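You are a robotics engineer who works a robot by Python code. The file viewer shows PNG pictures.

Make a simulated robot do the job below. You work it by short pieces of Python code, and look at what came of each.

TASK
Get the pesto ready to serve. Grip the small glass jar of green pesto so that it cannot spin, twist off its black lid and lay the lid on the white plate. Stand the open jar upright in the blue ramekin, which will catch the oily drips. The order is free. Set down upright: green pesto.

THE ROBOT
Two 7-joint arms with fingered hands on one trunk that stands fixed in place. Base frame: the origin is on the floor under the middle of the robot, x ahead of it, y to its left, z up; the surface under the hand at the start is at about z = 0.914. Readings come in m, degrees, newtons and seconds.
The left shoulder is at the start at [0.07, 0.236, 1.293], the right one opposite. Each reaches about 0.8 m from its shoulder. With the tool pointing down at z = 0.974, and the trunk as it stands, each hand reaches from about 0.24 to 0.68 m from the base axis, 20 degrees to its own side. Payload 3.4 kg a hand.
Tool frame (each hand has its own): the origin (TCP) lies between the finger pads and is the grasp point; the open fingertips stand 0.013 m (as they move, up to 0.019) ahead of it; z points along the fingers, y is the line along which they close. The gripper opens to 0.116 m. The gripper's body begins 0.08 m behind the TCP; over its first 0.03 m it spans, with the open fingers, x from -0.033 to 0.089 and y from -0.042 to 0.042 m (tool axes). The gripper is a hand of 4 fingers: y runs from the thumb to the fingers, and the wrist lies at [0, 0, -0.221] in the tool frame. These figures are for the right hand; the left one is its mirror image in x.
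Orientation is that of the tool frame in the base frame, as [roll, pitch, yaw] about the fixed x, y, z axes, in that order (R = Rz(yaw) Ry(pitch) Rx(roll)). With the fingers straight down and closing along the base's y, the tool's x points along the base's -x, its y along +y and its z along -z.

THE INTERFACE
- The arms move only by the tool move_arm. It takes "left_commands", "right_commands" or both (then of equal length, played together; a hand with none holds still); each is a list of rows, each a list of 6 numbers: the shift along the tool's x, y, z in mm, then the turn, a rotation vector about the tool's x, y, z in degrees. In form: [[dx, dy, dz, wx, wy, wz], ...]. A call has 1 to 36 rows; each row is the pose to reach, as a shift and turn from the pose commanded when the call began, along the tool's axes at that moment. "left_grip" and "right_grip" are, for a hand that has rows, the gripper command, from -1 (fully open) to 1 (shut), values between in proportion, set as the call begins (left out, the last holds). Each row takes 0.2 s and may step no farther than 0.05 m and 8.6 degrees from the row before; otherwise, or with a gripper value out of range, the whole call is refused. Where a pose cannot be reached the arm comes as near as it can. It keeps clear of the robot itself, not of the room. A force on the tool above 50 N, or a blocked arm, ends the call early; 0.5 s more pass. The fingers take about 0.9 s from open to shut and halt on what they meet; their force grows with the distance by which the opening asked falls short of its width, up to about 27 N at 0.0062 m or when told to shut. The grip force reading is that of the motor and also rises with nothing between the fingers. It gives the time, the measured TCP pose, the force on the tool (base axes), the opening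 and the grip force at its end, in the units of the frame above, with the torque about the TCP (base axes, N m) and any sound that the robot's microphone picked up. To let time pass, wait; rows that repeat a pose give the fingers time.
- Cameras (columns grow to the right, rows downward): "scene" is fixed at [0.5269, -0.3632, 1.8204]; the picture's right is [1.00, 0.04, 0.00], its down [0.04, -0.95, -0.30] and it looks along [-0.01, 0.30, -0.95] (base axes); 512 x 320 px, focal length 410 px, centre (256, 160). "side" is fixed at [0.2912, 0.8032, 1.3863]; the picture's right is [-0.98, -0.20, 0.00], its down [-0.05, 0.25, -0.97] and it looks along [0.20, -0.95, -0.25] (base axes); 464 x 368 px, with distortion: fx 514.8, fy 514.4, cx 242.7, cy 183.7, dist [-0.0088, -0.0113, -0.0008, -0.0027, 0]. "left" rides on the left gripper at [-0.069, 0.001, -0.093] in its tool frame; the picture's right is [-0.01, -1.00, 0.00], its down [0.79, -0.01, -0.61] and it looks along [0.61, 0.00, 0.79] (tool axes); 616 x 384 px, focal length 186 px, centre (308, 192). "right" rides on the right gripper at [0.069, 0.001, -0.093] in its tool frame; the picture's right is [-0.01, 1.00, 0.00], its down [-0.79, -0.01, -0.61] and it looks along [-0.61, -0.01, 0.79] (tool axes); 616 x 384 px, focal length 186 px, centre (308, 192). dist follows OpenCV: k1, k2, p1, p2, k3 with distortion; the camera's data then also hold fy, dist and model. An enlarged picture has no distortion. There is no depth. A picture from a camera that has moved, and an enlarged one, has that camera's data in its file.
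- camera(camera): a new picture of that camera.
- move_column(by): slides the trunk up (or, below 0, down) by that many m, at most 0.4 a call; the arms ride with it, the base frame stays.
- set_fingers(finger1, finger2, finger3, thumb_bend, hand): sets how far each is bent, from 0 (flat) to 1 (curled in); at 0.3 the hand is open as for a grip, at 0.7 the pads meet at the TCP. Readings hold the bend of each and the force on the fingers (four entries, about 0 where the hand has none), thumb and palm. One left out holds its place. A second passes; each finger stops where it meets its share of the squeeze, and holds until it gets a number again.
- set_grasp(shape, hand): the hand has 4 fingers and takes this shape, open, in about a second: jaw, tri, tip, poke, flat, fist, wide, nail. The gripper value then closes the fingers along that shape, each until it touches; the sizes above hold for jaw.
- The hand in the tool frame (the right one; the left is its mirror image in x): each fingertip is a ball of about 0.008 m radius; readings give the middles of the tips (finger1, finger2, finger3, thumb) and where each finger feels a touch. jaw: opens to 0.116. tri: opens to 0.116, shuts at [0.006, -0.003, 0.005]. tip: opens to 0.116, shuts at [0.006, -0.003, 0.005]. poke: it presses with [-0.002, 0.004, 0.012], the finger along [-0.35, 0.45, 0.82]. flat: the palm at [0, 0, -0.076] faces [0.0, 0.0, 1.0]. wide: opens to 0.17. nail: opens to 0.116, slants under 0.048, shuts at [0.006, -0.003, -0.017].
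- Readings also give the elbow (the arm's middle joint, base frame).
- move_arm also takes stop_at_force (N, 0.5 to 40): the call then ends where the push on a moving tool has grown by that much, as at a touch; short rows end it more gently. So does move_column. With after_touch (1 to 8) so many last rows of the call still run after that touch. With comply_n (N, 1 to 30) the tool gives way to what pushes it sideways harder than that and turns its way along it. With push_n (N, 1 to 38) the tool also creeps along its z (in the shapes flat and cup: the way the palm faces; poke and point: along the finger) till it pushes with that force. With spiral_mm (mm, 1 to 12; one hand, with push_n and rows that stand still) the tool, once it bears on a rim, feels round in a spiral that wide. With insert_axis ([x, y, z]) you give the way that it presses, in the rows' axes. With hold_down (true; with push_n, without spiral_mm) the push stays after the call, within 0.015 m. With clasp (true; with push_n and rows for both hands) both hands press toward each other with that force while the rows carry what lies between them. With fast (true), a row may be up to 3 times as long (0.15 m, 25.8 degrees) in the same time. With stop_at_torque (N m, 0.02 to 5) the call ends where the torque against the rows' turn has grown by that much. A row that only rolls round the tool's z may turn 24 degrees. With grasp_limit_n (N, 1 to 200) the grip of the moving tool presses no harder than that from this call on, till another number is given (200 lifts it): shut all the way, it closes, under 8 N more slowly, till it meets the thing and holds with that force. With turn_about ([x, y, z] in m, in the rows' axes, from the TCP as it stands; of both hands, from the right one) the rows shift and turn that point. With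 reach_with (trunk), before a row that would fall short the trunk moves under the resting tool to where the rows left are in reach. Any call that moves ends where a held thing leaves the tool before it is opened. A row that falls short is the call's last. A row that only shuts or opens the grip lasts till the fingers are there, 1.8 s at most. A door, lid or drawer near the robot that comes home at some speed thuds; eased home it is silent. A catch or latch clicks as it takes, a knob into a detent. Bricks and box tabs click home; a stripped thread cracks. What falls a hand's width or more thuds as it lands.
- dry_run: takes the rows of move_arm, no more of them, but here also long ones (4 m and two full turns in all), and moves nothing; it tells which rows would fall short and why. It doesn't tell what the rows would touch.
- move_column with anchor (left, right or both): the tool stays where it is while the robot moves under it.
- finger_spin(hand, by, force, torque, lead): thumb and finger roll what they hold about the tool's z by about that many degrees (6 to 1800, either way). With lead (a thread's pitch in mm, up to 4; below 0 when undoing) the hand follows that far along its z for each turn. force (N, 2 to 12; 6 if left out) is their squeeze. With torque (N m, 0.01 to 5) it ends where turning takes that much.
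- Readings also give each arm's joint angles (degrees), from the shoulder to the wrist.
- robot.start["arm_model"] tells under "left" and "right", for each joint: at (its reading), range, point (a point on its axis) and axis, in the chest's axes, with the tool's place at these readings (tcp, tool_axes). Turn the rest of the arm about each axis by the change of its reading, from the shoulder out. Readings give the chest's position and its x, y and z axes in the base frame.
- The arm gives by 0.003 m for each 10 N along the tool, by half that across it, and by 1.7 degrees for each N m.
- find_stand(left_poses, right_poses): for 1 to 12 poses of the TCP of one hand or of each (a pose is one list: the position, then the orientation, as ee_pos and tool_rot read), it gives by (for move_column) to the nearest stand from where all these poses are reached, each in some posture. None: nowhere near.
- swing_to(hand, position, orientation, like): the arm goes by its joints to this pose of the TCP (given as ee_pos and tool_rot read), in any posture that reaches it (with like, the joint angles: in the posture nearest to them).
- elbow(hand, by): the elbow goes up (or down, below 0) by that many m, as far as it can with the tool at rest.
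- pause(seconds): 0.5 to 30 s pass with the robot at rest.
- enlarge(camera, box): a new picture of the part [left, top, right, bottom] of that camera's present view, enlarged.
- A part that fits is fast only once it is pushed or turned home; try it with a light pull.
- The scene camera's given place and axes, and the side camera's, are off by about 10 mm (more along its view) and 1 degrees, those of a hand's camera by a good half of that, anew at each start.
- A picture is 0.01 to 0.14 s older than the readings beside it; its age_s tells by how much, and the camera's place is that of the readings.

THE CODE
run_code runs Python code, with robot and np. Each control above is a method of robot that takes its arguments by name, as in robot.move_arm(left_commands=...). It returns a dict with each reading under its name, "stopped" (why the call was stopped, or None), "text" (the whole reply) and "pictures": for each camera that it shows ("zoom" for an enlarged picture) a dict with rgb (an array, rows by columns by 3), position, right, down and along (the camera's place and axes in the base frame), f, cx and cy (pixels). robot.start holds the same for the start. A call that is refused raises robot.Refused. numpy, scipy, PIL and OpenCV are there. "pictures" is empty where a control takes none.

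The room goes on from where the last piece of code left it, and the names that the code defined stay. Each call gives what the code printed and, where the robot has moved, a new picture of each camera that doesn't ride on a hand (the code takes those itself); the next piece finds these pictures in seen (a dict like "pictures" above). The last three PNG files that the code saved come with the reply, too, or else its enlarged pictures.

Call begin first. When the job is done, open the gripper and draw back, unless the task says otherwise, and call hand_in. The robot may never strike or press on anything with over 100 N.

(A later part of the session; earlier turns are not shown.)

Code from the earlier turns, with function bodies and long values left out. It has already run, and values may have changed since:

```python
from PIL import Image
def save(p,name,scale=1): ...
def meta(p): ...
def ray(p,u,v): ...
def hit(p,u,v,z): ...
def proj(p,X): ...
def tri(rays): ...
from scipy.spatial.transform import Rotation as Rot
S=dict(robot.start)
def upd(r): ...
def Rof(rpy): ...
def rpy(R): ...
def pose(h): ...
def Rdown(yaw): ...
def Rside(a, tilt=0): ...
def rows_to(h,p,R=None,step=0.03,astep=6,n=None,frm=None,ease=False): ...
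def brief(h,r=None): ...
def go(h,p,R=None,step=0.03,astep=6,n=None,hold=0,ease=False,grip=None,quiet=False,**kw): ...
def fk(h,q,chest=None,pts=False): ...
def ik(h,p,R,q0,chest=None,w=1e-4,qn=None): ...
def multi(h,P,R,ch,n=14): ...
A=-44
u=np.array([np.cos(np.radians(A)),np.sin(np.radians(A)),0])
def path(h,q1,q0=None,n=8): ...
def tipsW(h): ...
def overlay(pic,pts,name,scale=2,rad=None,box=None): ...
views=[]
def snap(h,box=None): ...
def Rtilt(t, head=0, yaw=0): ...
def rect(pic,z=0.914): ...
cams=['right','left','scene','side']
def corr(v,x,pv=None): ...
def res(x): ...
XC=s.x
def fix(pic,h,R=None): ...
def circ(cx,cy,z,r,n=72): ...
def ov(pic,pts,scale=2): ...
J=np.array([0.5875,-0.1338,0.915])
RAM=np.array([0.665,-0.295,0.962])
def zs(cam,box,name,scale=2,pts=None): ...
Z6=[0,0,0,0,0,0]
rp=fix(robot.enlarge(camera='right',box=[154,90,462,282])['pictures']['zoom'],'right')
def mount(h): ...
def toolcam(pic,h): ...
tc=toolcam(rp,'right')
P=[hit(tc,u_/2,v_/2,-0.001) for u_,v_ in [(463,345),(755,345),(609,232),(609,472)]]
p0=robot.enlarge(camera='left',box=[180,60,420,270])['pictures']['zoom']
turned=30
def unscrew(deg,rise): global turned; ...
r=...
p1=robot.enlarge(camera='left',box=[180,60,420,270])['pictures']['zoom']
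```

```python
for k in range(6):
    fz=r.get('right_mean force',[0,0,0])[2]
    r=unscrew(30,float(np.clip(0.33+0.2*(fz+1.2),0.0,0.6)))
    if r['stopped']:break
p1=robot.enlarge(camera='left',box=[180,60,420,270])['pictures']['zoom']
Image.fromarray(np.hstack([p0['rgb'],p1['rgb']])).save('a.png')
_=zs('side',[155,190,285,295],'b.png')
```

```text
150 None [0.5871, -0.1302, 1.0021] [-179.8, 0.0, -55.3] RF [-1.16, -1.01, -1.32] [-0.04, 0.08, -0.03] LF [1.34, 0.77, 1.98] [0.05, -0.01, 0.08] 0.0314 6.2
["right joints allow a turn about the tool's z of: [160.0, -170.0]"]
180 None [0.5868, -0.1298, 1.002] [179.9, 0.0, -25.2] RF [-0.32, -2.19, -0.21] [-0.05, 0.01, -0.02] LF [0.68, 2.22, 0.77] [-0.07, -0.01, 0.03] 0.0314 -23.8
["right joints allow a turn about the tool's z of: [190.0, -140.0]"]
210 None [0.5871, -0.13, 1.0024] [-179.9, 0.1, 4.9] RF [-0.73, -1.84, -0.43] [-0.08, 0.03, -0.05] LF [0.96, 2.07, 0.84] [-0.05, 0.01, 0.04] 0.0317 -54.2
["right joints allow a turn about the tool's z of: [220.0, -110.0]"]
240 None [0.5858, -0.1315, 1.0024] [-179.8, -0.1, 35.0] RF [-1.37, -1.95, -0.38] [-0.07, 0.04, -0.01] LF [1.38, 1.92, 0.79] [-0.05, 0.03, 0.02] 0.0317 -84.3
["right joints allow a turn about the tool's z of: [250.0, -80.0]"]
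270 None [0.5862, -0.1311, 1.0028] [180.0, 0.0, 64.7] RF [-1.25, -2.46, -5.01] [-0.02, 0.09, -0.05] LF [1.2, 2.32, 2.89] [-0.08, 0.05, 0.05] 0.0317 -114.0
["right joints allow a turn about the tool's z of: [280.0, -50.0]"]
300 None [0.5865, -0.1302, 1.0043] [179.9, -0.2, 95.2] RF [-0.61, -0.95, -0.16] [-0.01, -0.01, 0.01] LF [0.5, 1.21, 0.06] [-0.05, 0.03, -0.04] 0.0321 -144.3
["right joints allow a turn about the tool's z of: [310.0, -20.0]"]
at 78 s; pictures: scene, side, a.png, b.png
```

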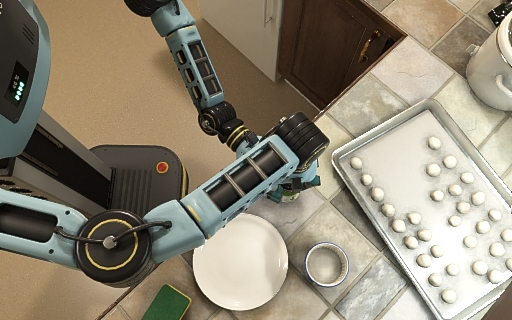

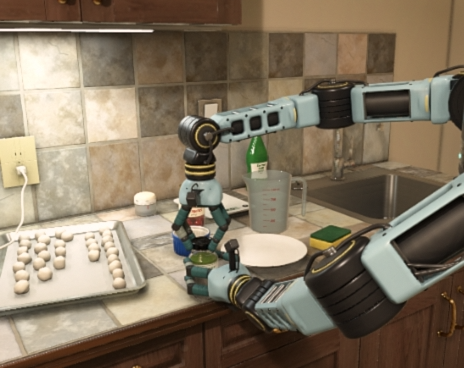

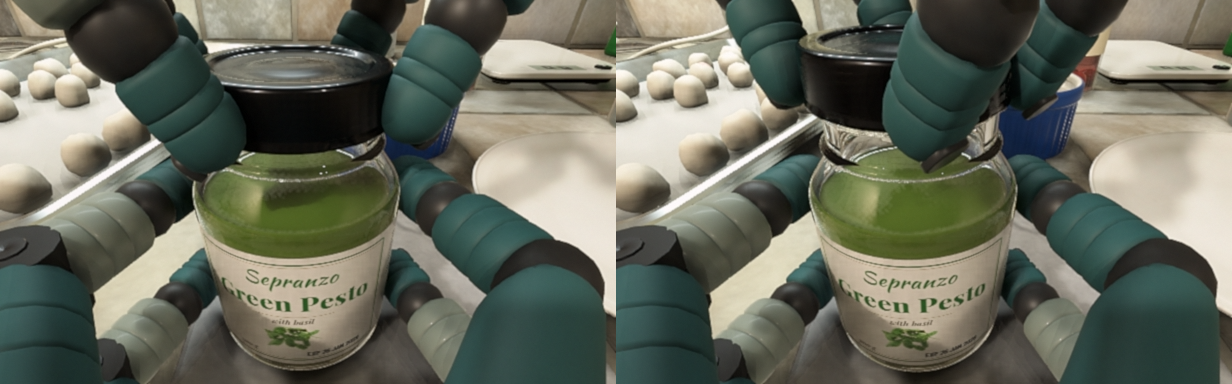

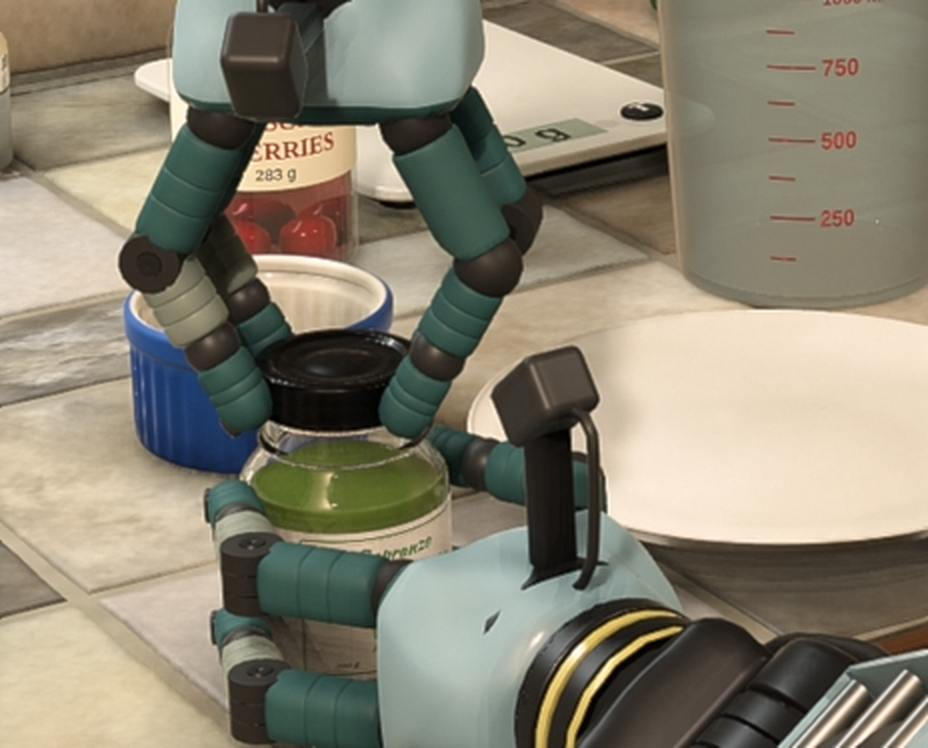

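```python
r=upd(robot.move_arm(right_commands=[[0,0,-1.5*(i+1),0,0,0] for i in range(8)]+[[0,0,-12,0,0,0]]*2,stop_at_force=5));brief('right',r);brief('left',r)
if not r['stopped']:
    r=upd(robot.move_arm(right_commands=[[0,0,-5*(i+1),0,0,0] for i in range(6)],stop_at_force=5));brief('right',r);brief('left',r)
print(r.get('right_touch'))
_=zs('left',[160,0,440,200],'a.png',pts=tipsW('right'))
sp=zs('side',[155,190,285,295],'b.png')
```

```text
right t 81.6 stop None pos [0.5867, -0.1325, 1.0161] rot [179.9, -0.2, 95.2] F [0.3, 0.0, 0.4] T [-0.02, -0.02, 0.0] w 0.0321 gf 18.7 ff [22.4, 23.5, 23.4, 0.0, 24.7, 0.0] q [86.4, 21.0, -93.5, 61.6, -90.7, 83.9, -144.3]
left t 81.6 stop None pos [0.586, -0.1303, 0.9499] rot [-175.1, 88.1, 141.0] F [0.1, 0.6, 0.1] T [0.01, -0.05, -0.01] w 0.0518 gf 26.6 ff [23.6, 25.5, 25.4, 0.0, 24.0, 0.0] q [51.6, 7.8, -98.0, 60.5, -81.5, -32.2, -123.3]
right t 83.5 stop None pos [0.5859, -0.1316, 1.045] rot [179.9, -0.2, 95.1] F [-0.1, -0.2, 0.4] T [-0.02, -0.03, 0.01] w 0.0315 gf 19.4 ff [22.8, 22.8, 22.7, 0.0, 23.4, 0.1] q [89.0, 21.6, -92.3, 62.8, -89.6, 86.9, -143.9]
left t 83.5 stop None pos [0.586, -0.1303, 0.9499] rot [-175.2, 88.1, 141.0] F [-0.4, 0.1, -0.1] T [-0.04, -0.04, 0.05] w 0.0518 gf 26.7 ff [23.6, 25.6, 25.3, 0.0, 23.9, 0.0] q [51.6, 7.8, -98.0, 60.5, -81.5, -32.2, -123.3]
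[[0.016, 0.0198, 0.0043], [-0.0154, 0.0194, 0.0037], [-0.0159, -0.0185, 0.0038], [0.0171, -0.0184, 0.0039]]
at 84 s; pictures: scene, side, a.png, b.png
```

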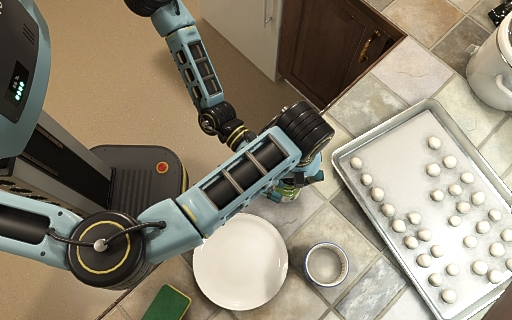

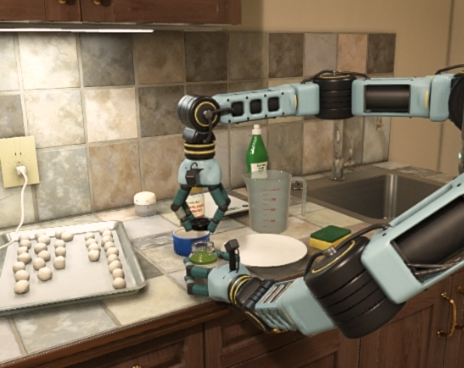

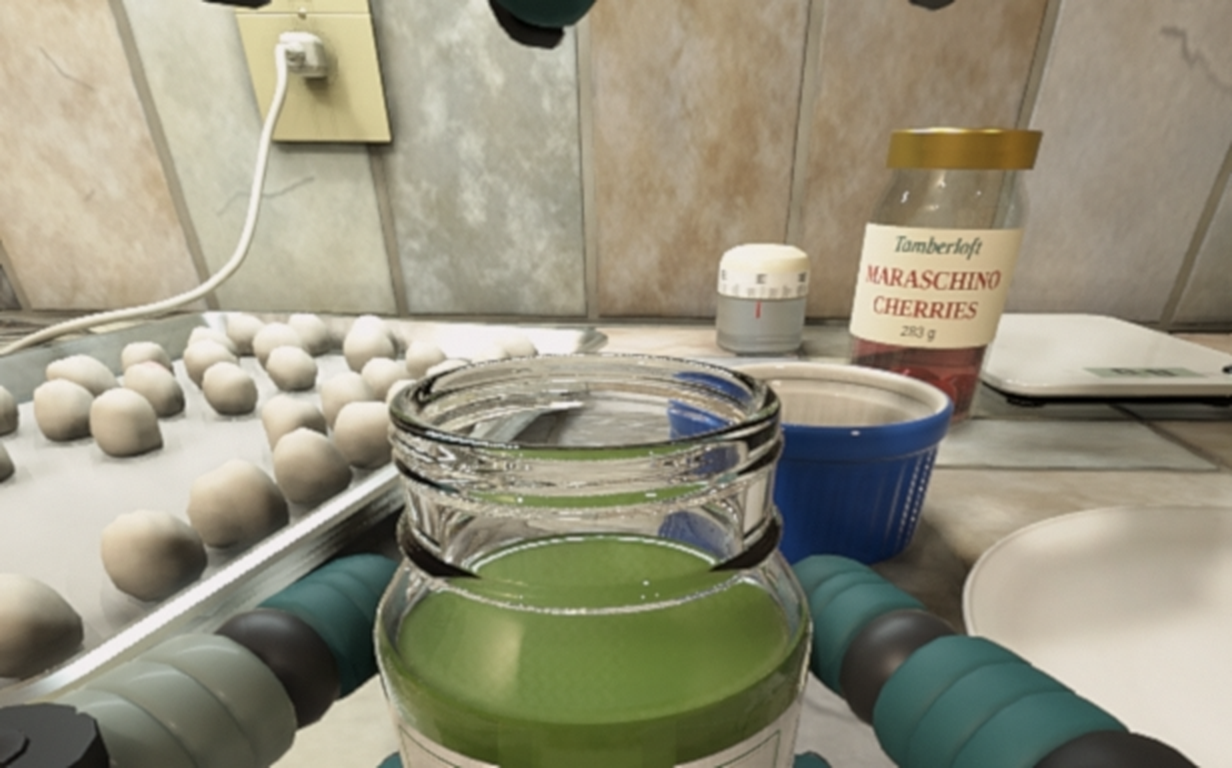

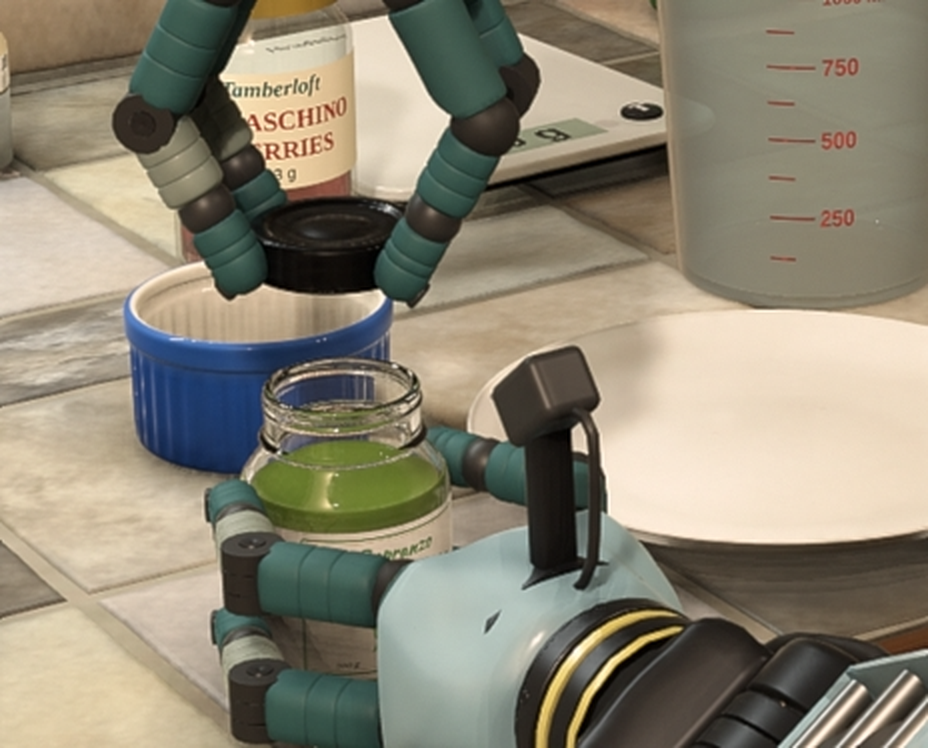

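```python
fs=fix(seen['scene'],'scene')
pe=[hit(fs,*uv,0.935) for uv in [(192.5,262),(288.5,262),(240,213),(240,310)]];print(np.round(pe,3))
PL=np.array([(pe[0][0]+pe[1][0])/2,(pe[2][1]+pe[3][1])/2,0.92]);print(PL)
go('right',[0.58,-0.15,1.08],step=0.012)
go('right',[0.53,-0.24,1.07],Rdown(180),step=0.015,astep=7)
go('right',[PL[0],PL[1],1.04],Rdown(90),step=0.015,astep=7)
go('right',[PL[0],PL[1],0.99],Rdown(0),step=0.015,astep=7,hold=1)
rp=fix(robot.camera(camera='right')['pictures']['right'],'right')
ov(rp,circ(PL[0],PL[1],0.935,0.102)+[PL]).save('a.png')
sp=zs('side',[200,190,330,295],'b.png',pts=circ(PL[0],PL[1],0.935,0.102)+[PL])
```

```text
[[ 0.389 -0.294  0.935]
 [ 0.589 -0.291  0.935]
 [ 0.485 -0.189  0.935]
 [ 0.491 -0.387  0.935]]
[ 0.48905587 -0.28798917  0.92      ]
right t 85.0 stop None pos [0.5799, -0.1496, 1.0813] rot [179.8, -0.2, 95.1] F [0.5, -0.3, 0.4] T [0.0, 0.0, 0.02] w 0.0314 gf 19.0 ff [22.7, 22.8, 22.6, 0.0, 23.3, 0.1] q [93.8, 25.6, -93.2, 67.0, -86.3, 89.6, -143.7]
right t 88.5 stop None pos [0.5308, -0.2403, 1.0703] rot [179.9, 0.2, 0.0] F [-0.8, -0.1, -0.6] T [0.0, 0.01, -0.02] w 0.0323 gf 19.2 ff [23.8, 24.6, 23.8, 0.0, 26.1, 0.1] q [96.0, 46.5, -97.4, 87.4, -85.7, 87.3, -49.5]
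right t 91.8 stop None pos [0.4881, -0.2891, 1.0398] rot [-179.8, 0.3, -89.8] F [0.2, -0.3, 0.0] T [0.02, 0.01, -0.02] w 0.0327 gf 18.7 ff [24.7, 25.4, 24.8, 0.1, 27.3, 0.1] q [92.5, 59.7, -97.4, 99.1, -89.6, 84.1, 39.1]
right t 95.2 stop None pos [0.4905, -0.2866, 0.9885] rot [-180.0, -0.1, 179.8] F [0.0, 0.2, 0.4] T [-0.02, 0.04, 0.04] w 0.0324 gf 19.1 ff [23.6, 23.7, 24.1, 0.0, 23.9, 0.0] q [85.9, 57.9, -98.2, 96.7, -93.7, 78.6, 129.6]
at 95 s; pictures: scene, side, a.png, b.png
```

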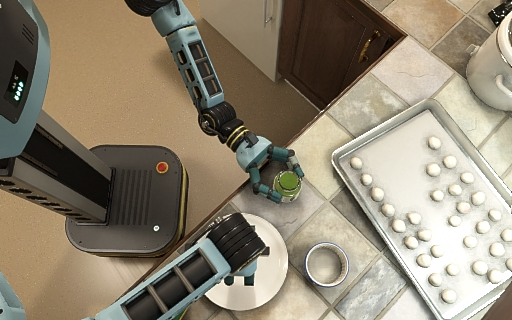

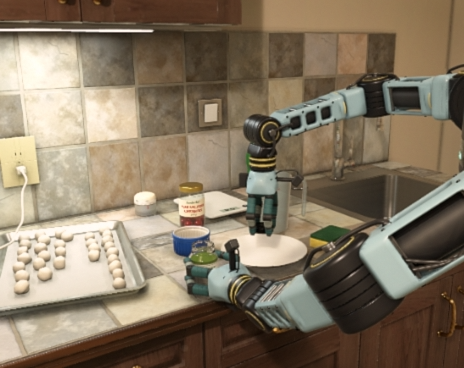

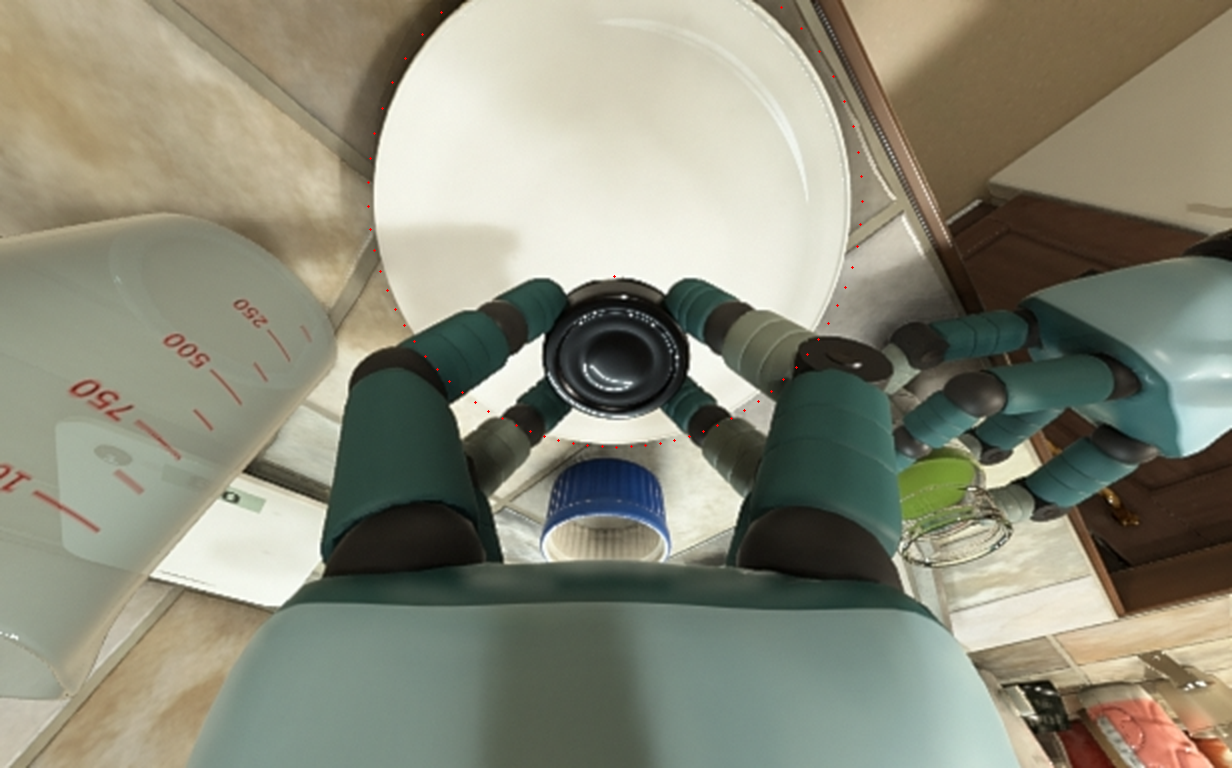

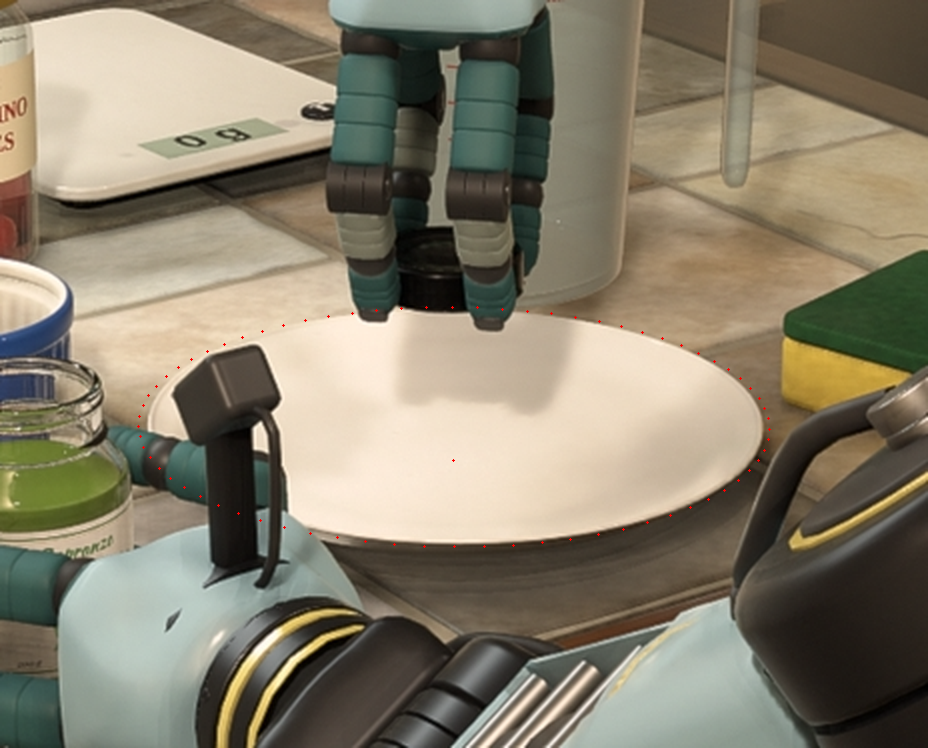

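```python
go('right',[PL[0],PL[1]-0.002,0.952],Rdown(0),step=0.008,stop_at_force=3)
r=go('right',[PL[0],PL[1]-0.002,0.925],Rdown(0),step=0.0015,stop_at_force=2.5)
r=upd(robot.pause(seconds=0.5));brief('right',r);print(r.get('right_touch'),r.get('right_mean force'))
sp=zs('side',[225,210,305,275],'b.png')
```

```text
right t 97.3 stop None pos [0.4881, -0.2913, 0.9529] rot [-180.0, -0.1, 179.9] F [0.5, 0.0, -0.6] T [-0.01, 0.02, -0.02] w 0.0324 gf 19.0 ff [23.5, 24.3, 24.3, 0.1, 25.0, 0.1] q [83.9, 56.8, -101.9, 94.6, -95.0, 73.3, 129.0]
right t 101.0 stop stopped in row 16 (right hand): the force on the tool changed by as much as was asked; the commanded pose now lies on the row's line, as far along as the tool got pos [0.4891, -0.2891, 0.9329] rot [-180.0, -0.1, 179.9] F [0.1, 0.0, -1.1] T [-0.01, -0.02, 0.0] w 0.0318 gf 23.3 ff [27.0, 27.1, 26.0, 0.1, 27.5, 0.0] q [81.7, 55.6, -102.4, 92.8, -96.0, 71.1, 128.9]
right t 101.5 stop None pos [0.489, -0.2891, 0.9329] rot [-180.0, -0.1, 179.8] F [1.1, -0.5, -0.7] T [-0.01, 0.02, -0.01] w 0.0322 gf 19.4 ff [23.7, 24.6, 23.5, 0.0, 25.4, 0.0] q [81.7, 55.6, -102.4, 92.8, -96.0, 71.1, 128.9]
[[0.0157, 0.0201, 0.0036], [-0.0155, 0.019, 0.0036], [-0.0156, -0.0192, 0.0048], [0.0169, -0.0191, 0.0036]] [0.42, 0.1, 0.28]
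at 102 s; pictures: scene, side, b.png
```

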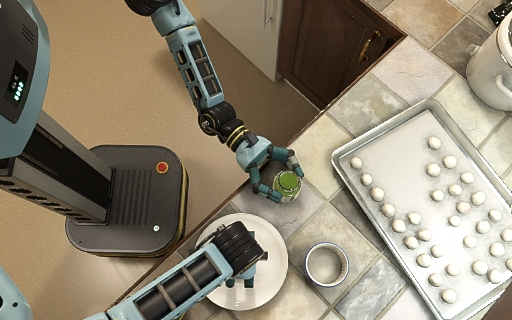

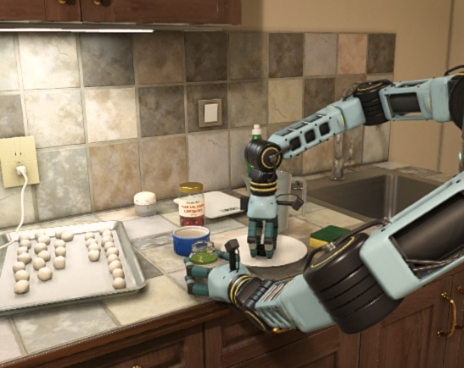

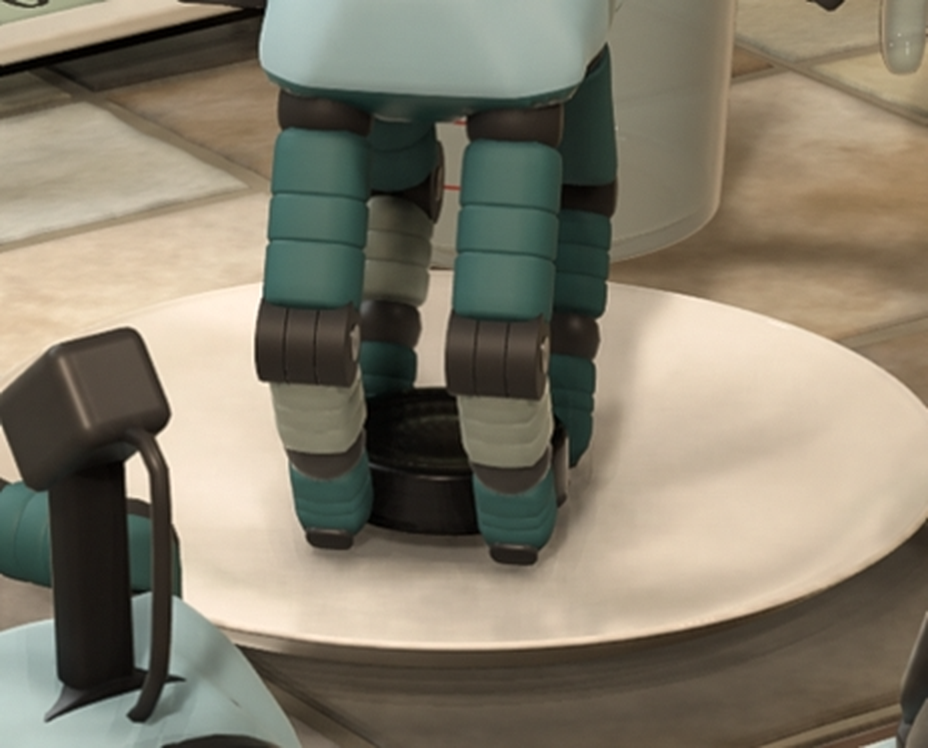

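```python
r=upd(robot.move_arm(right_commands=[Z6]*4,right_grip=1,grasp_limit_n=3));brief('right',r)
r=upd(robot.move_arm(right_commands=[[0,0,-0.5,0,0,0]]*5,right_grip=0.15));brief('right',r)
print([l for l in r['text'].split('\n') if not l.startswith(('left_','right_','clock','chest','trunk'))])
r=upd(robot.move_arm(right_commands=[[0,0,-d,0,0,0] for d in (3,8,15,25,40,60,80,100,120)]));brief('right',r)
rp=fix(robot.camera(camera='right')['pictures']['right'],'right');ov(rp,[]).save('a.png')
sp=zs('side',[165,200,315,300],'b.png')
```

```text
right t 103.0 stop None pos [0.489, -0.2891, 0.9331] rot [179.9, -0.1, 179.8] F [-0.7, 0.1, 0.1] T [0.02, -0.01, -0.02] w 0.0334 gf 3.3 ff [6.3, 6.1, 5.5, 0.1, 6.5, 0.0] q [81.7, 55.6, -102.4, 92.8, -95.9, 71.1, 128.9]
right t 104.8 stop None pos [0.4882, -0.2906, 0.9343] rot [-180.0, -0.1, 179.8] F [0.6, -0.8, 0.2] T [-0.01, 0.01, -0.02] w 0.05 gf 0.0 ff [0.0, 0.0, 0.0, 0.0, 0.0, 0.1] q [81.7, 55.8, -102.4, 93.1, -96.1, 71.1, 129.0]
["right joints allow a turn about the tool's z of: [40.0, -300.0]"]
right t 107.8 stop None pos [0.4889, -0.2894, 1.0529] rot [-180.0, -0.1, 179.8] F [0.2, 1.1, -0.2] T [0.02, 0.03, 0.03] w 0.05 gf 0.0 ff [0.1, 0.1, 0.0, 0.1, 0.1, 0.1] q [92.2, 59.5, -95.0, 98.8, -89.4, 86.8, 129.4]
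at 108 s; pictures: scene, side, a.png, b.png
```

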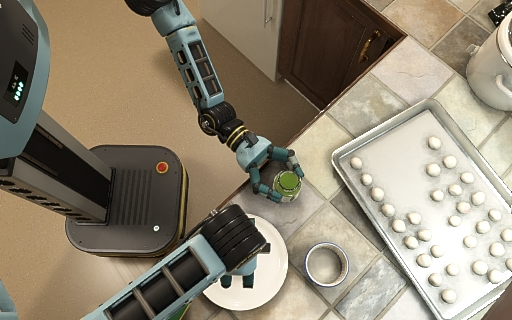

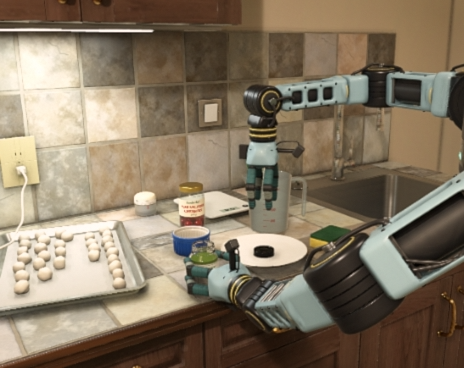

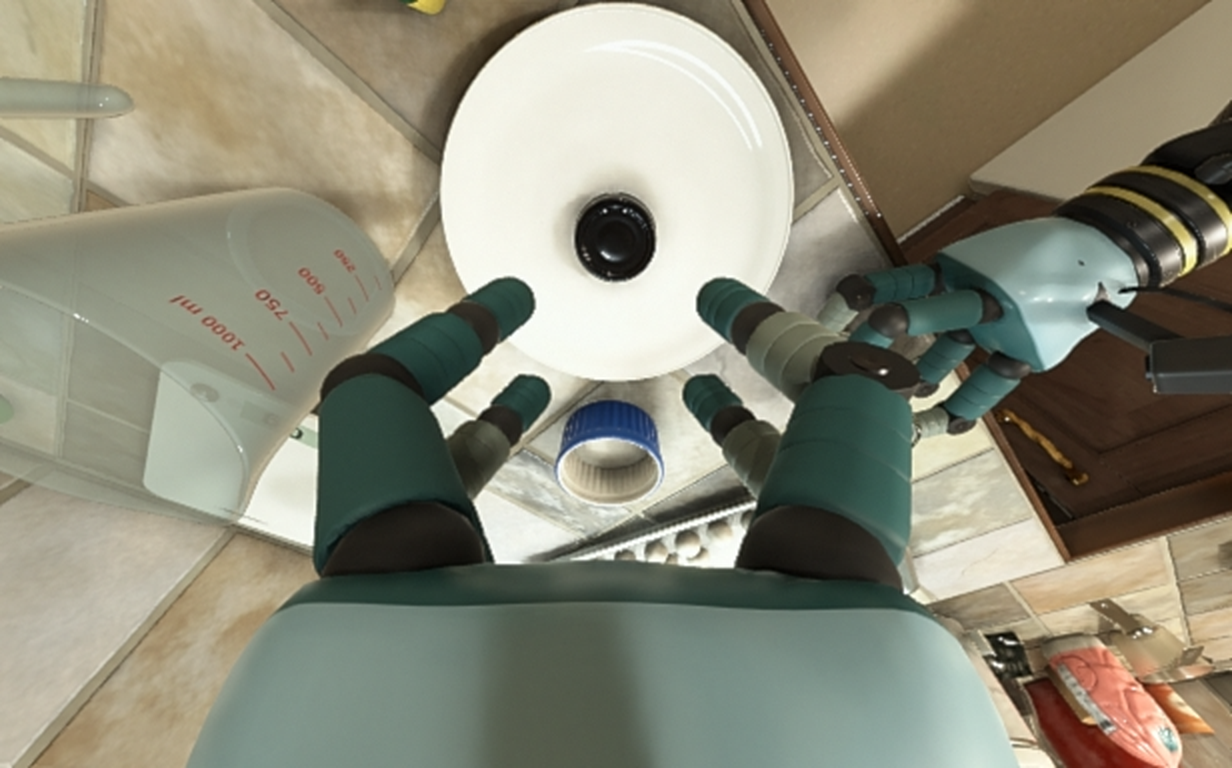

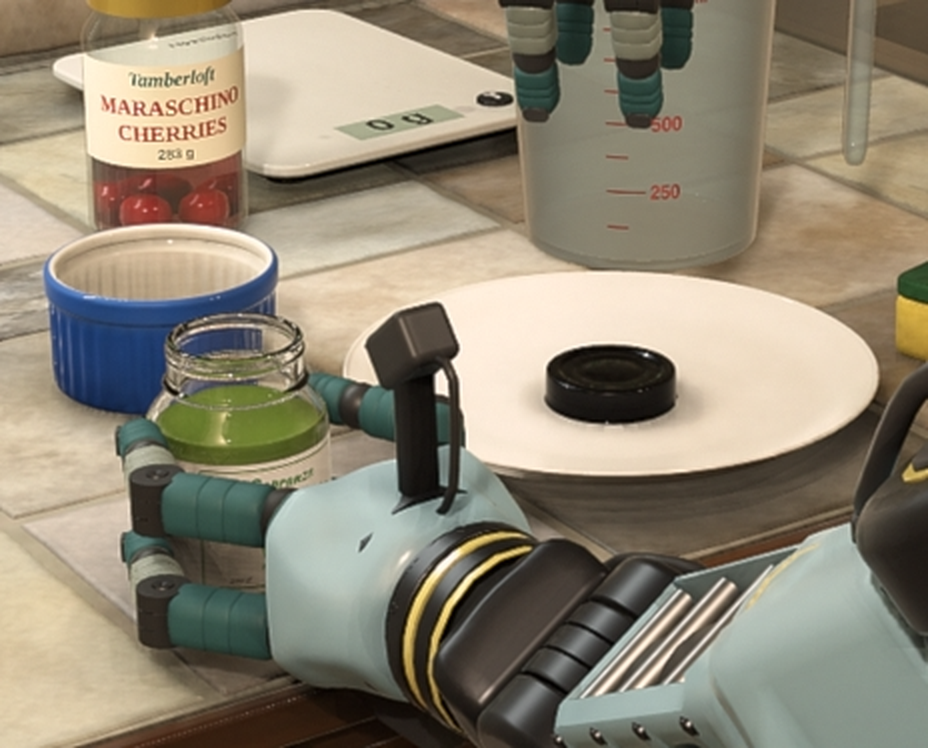

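```python
r=upd(robot.move_arm(left_commands=[Z6]*4,left_grip=1,grasp_limit_n=3));brief('left',r)
r=upd(robot.move_arm(left_commands=[Z6]*5,left_grip=-0.55));brief('left',r)
r=upd(robot.move_arm(left_commands=[[-d*0.06,0,-d,0,0,0] for d in (5,12,22,35,50,65,80)],stop_at_force=5));brief('left',r)
go('left',J-u*0.14+[0,0,0.06],Rside(A,2),step=0.015)
for t in (6,8,10,12,14,16):
    rows=rows_to('right',[RAM[0],RAM[1],1.05],Rtilt(t,-5,-5),n=6)+rows_to('right',[RAM[0],RAM[1],0.982],Rtilt(t,-5,-5),n=1)
    tx=robot.dry_run(right_commands=rows)['text'].split('\n')[0]
    q,e=ik('right',np.array([RAM[0],RAM[1],0.982]),Rtilt(t,-5,-5),S['right_joint angles'])
    print(t,tx,np.round(q),round(e,3))
lp=zs('left',[230,60,400,190],'a.png')
sp=zs('side',[160,222,240,290],'b.png')
sp2=zs('scene',[250,160,335,213],'c.png')
```

```text
left t 109.1 stop None pos [0.5856, -0.1311, 0.9517] rot [-175.1, 88.1, 141.1] F [0.3, 0.2, -0.2] T [0.02, 0.01, -0.02] w 0.0549 gf 3.5 ff [2.2, 2.8, 3.1, 0.0, 2.0, 0.0] q [52.6, 7.5, -99.9, 60.3, -80.3, -33.1, -122.6]
left t 111.1 stop None pos [0.5859, -0.1313, 0.9517] rot [-174.9, 88.0, 141.4] F [-1.0, -0.6, -0.5] T [-0.01, 0.0, -0.02] w 0.0906 gf 0.0 ff [0.1, 0.0, 0.1, 0.1, 0.0, 0.0] q [52.6, 7.5, -99.8, 60.2, -80.2, -33.1, -122.6]
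left t 114.8 stop None pos [0.5273, -0.0759, 0.9592] rot [-174.4, 88.0, 141.8] F [0.0, 0.3, 0.0] T [-0.03, 0.0, -0.01] w 0.0906 gf 0.0 ff [0.0, 0.0, 0.1, 0.1, 0.0, 0.0] q [49.6, 24.6, -99.3, 84.9, -74.5, -36.8, -136.2]
left t 116.2 stop None pos [0.4868, -0.0356, 0.973] rot [-174.8, 88.0, 141.5] F [0.2, -0.5, 0.3] T [0.01, 0.0, 0.01] w 0.0906 gf 0.0 ff [0.1, 0.0, 0.0, 0.0, 0.0, 0.1] q [48.2, 35.9, -100.2, 99.7, -73.3, -39.3, -141.6]
6 every row is in reach [ 82.  13. -93.  15. -88.  75.  97.] 0.002
8 every row is in reach [ 82.  21. -94.  30. -90.  73. 104.] 0.0
10 every row is in reach [ 82.  25. -95.  37. -91.  70. 108.] 0.0
12 every row is in reach [ 83.  28. -95.  43. -93.  68. 111.] 0.0
14 every row is in reach [ 83.  31. -95.  48. -94.  66. 114.] 0.0
16 every row is in reach [ 83.  33. -96.  52. -96.  64. 117.] 0.0
at 116 s; pictures: scene, side, a.png, b.png, c.png
```

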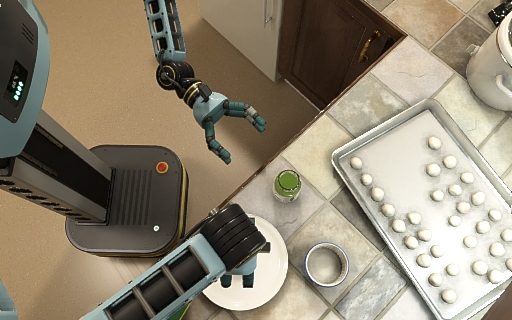

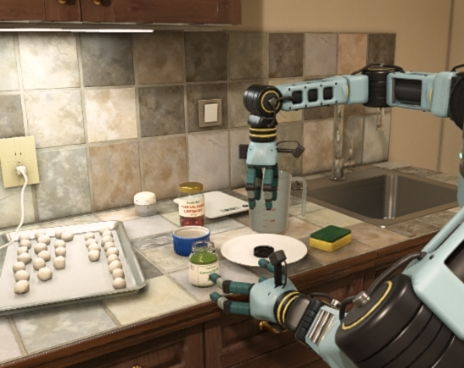

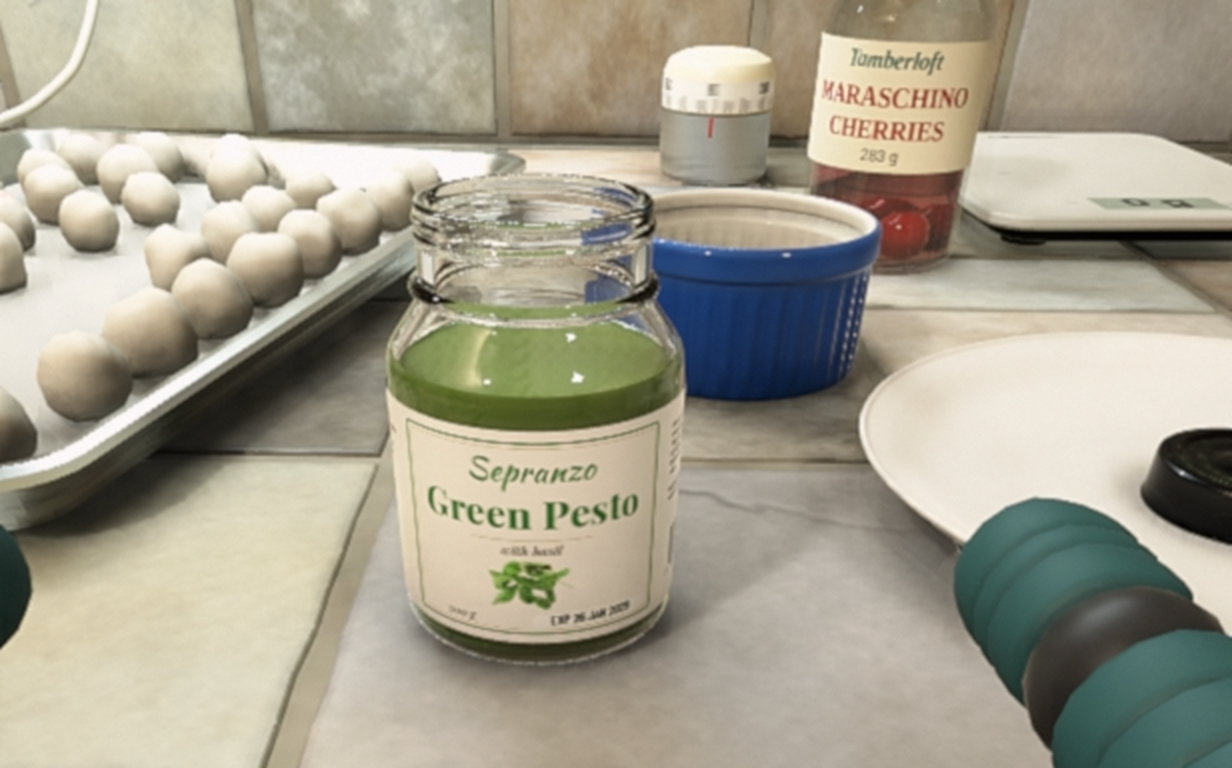

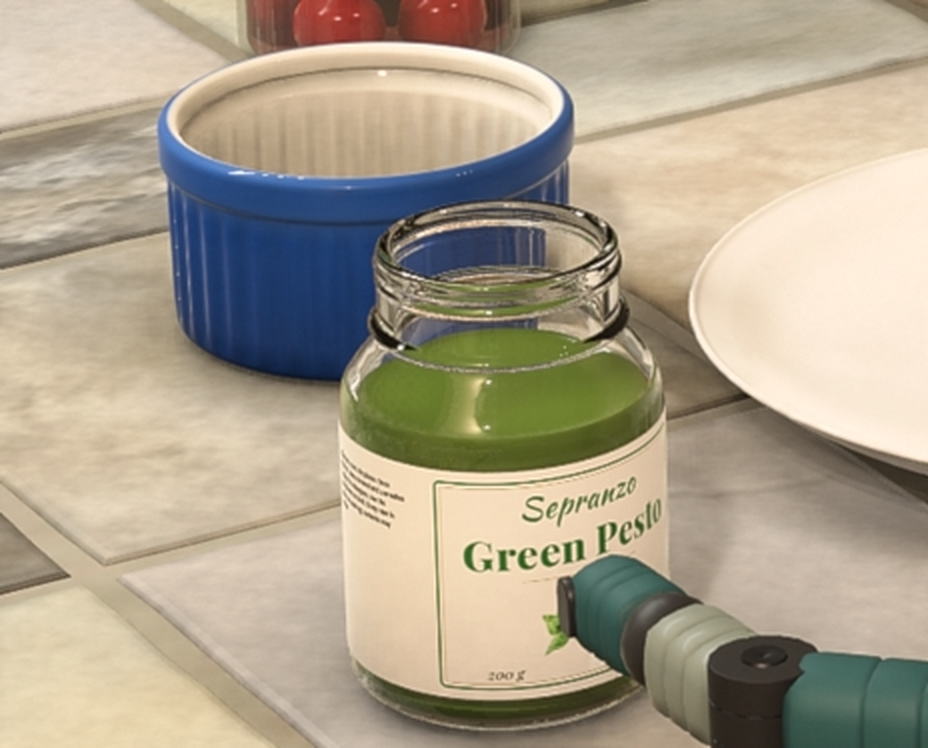

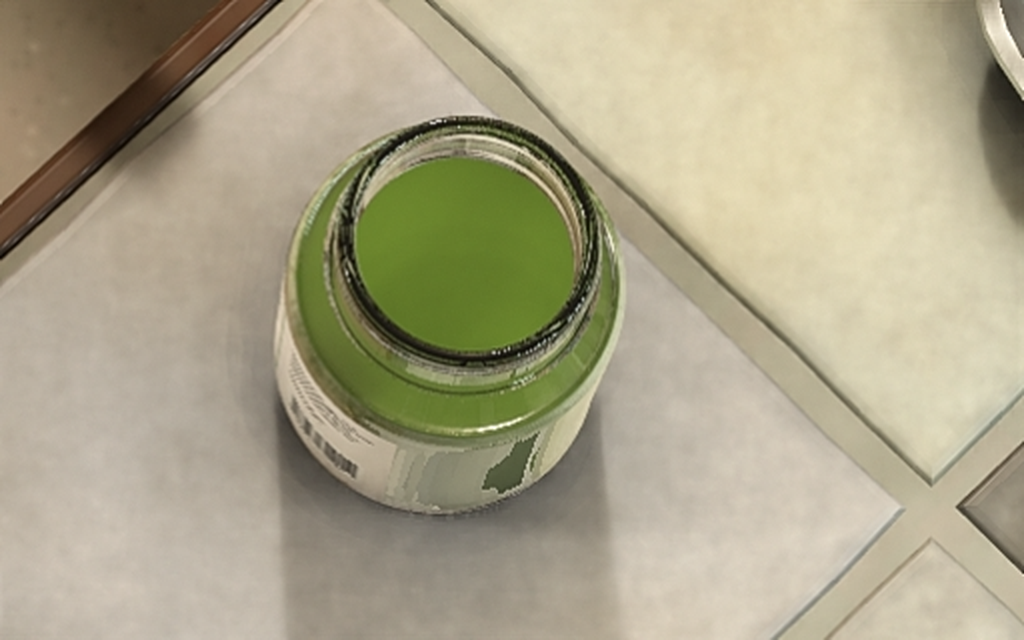

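```python
top,e=tri([ray(lp,266.5,101),ray(sp,249,121),ray(sp2,235,119)]);print(top,e)
RT=Rtilt(8,-5,-5)
C=np.array([top[0],top[1],0.9925])
TG=C-0.005*RT[:,2]
go('right',[0.54,-0.21,1.07],Rtilt(4,-5,-3),step=0.015,grip=-0.15)
go('right',TG+[0,0,0.05],RT,step=0.015,hold=1)
go('right',TG+[0,0,0.025],RT,step=0.008,hold=2,stop_at_force=4)
rp=fix(robot.enlarge(camera='right',box=[154,90,462,282])['pictures']['zoom'],'right')
ov(rp,circ(*top,0.022)+tipsW('right')).save('a.png')
lp=zs('left',[210,30,400,190],'b.png',pts=circ(*top,0.022)+tipsW('right'))
```

```text
[ 0.58624737 -0.13062315  1.00023898] [np.float64(0.0006284359994640749), np.float64(0.0005960360366615205), np.float64(0.0002290826820605934)]
right t 118.9 stop None pos [0.54, -0.2111, 1.0718] rot [-179.8, 4.1, 177.5] F [0.4, -1.2, 0.3] T [-0.07, 0.0, -0.02] w 0.0654 gf 0.1 ff [0.0, 0.0, 0.1, 0.0, 0.0, 0.0] q [92.6, 43.9, -93.6, 89.5, -91.5, 85.5, 138.2]
right t 120.9 stop None pos [0.5863, -0.1281, 1.0465] rot [-179.7, 8.1, 174.6] F [-0.5, 0.1, -0.6] T [0.01, 0.01, 0.01] w 0.0654 gf 0.0 ff [0.0, 0.0, 0.0, 0.1, 0.1, 0.0] q [89.6, 26.1, -94.3, 74.2, -96.0, 80.9, 144.3]
right t 122.5 stop None pos [0.5844, -0.1321, 1.0225] rot [179.9, 8.1, 175.1] F [-0.4, 0.0, -0.6] T [-0.01, 0.0, 0.01] w 0.0654 gf 0.1 ff [0.0, 0.0, 0.0, 0.0, 0.0, 0.0] q [87.3, 26.9, -95.0, 74.5, -97.2, 78.3, 143.7]
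at 123 s; pictures: scene, side, a.png, b.png
```

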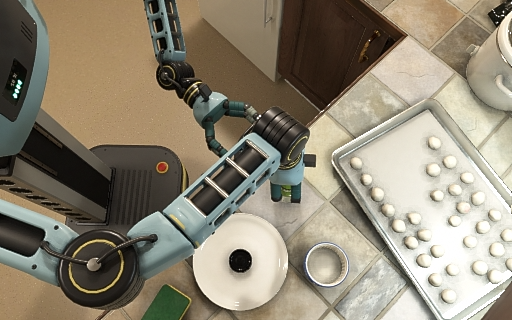

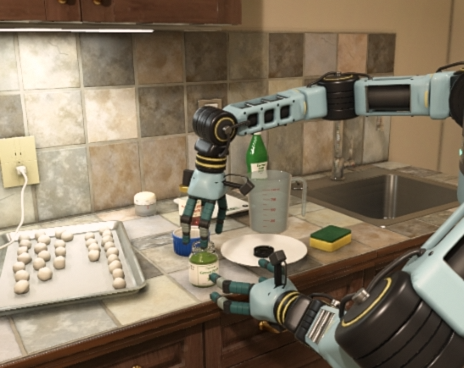

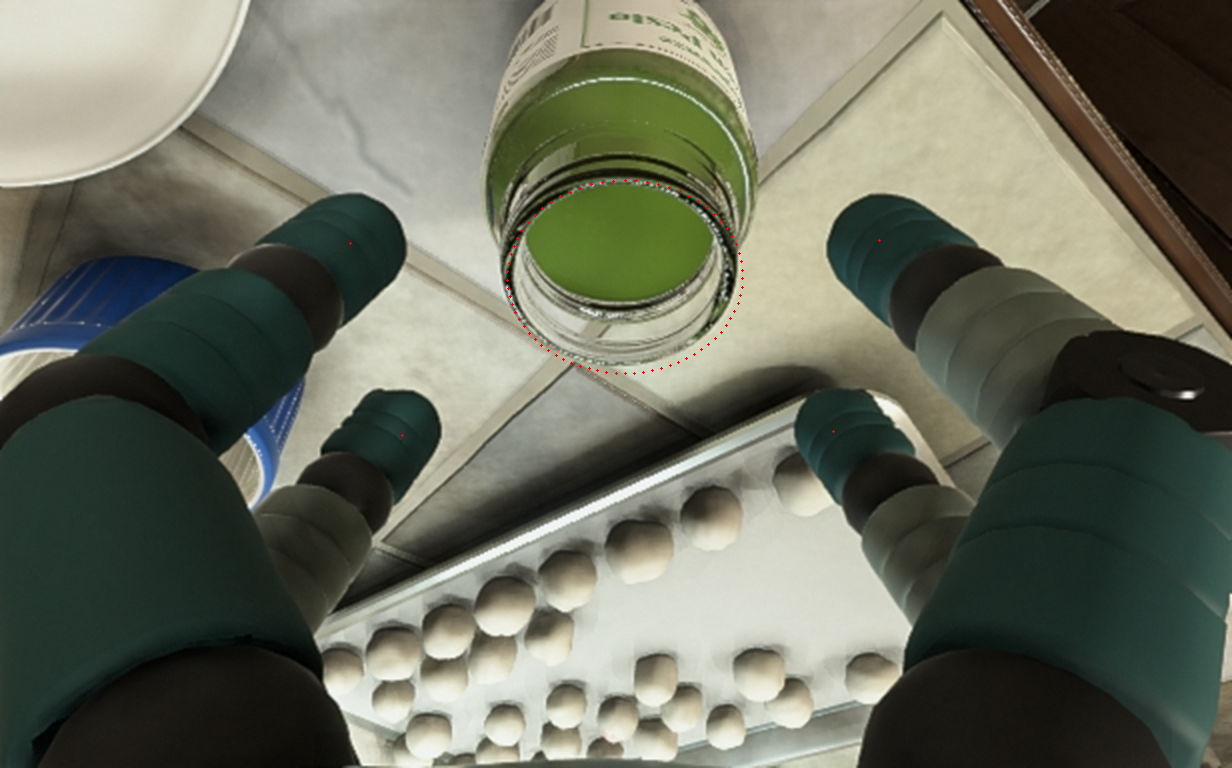

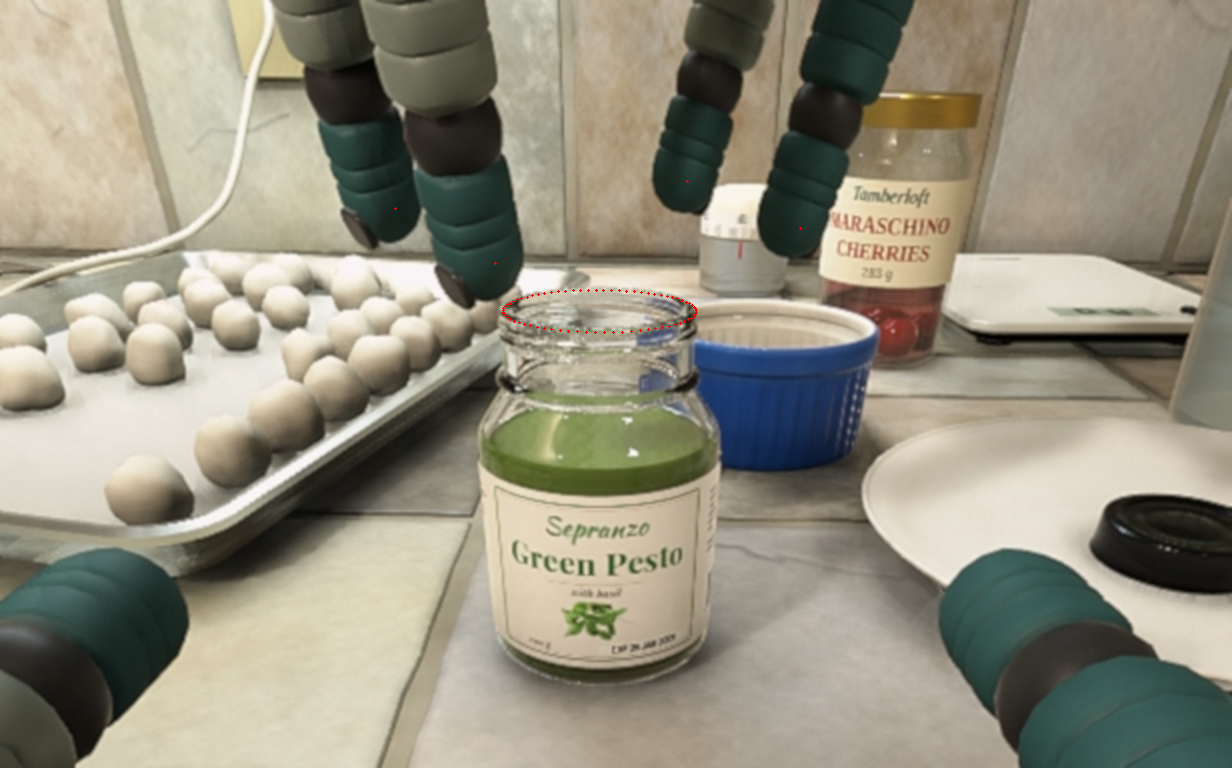

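```python
def worldcam(pic,h):
    o,B=mount(h);p,R=pose(h);n=dict(pic);n.update(position=p+R@o,right=R@B[:,0],down=R@B[:,1],along=R@B[:,2]);return n
wc=worldcam(rp,'right')
P=np.array([hit(wc,u_/2,v_/2,1.0) for u_,v_ in [(503,272),(738,272),(620,178),(620,367)]]);print(np.round(P,4))
cc=np.array([(P[2,0]+P[3,0])/2,(P[0,1]+P[1,1])/2]);print(cc)
C=np.array([cc[0],cc[1]-0.0002,0.9925]);TG=C-0.005*RT[:,2]
go('right',TG,RT,step=0.005,hold=2,stop_at_force=4)
rp=robot.enlarge(camera='right',box=[154,90,462,282])['pictures']['zoom'];wc=worldcam(rp,'right')
p,R=pose('right');cen=p+R@[0,0,0.005];print(cen)
ov(wc,circ(cen[0],cen[1],1.0,0.022)+tipsW('right')).save('a.png')
lp=zs('left',[210,30,400,190],'b.png',pts=circ(*top,0.022)+tipsW('right'))
```

```text
[[ 0.581  -0.153   1.    ]
 [ 0.5849 -0.1095  1.    ]
 [ 0.5641 -0.1296  1.    ]
 [ 0.6068 -0.1335  1.    ]]
[ 0.58543207 -0.131238  ]
right t 124.3 stop None pos [0.5858, -0.1321, 0.997] rot [179.9, 8.1, 175.1] F [0.1, -0.5, 0.2] T [0.01, -0.02, 0.0] w 0.0654 gf 0.1 ff [0.0, 0.1, 0.1, 0.1, 0.0, 0.1] q [84.9, 26.1, -95.9, 73.1, -98.6, 75.7, 143.6]
[ 0.58650268 -0.13215148  0.99204989]
at 124 s; pictures: scene, side, a.png, b.png
```

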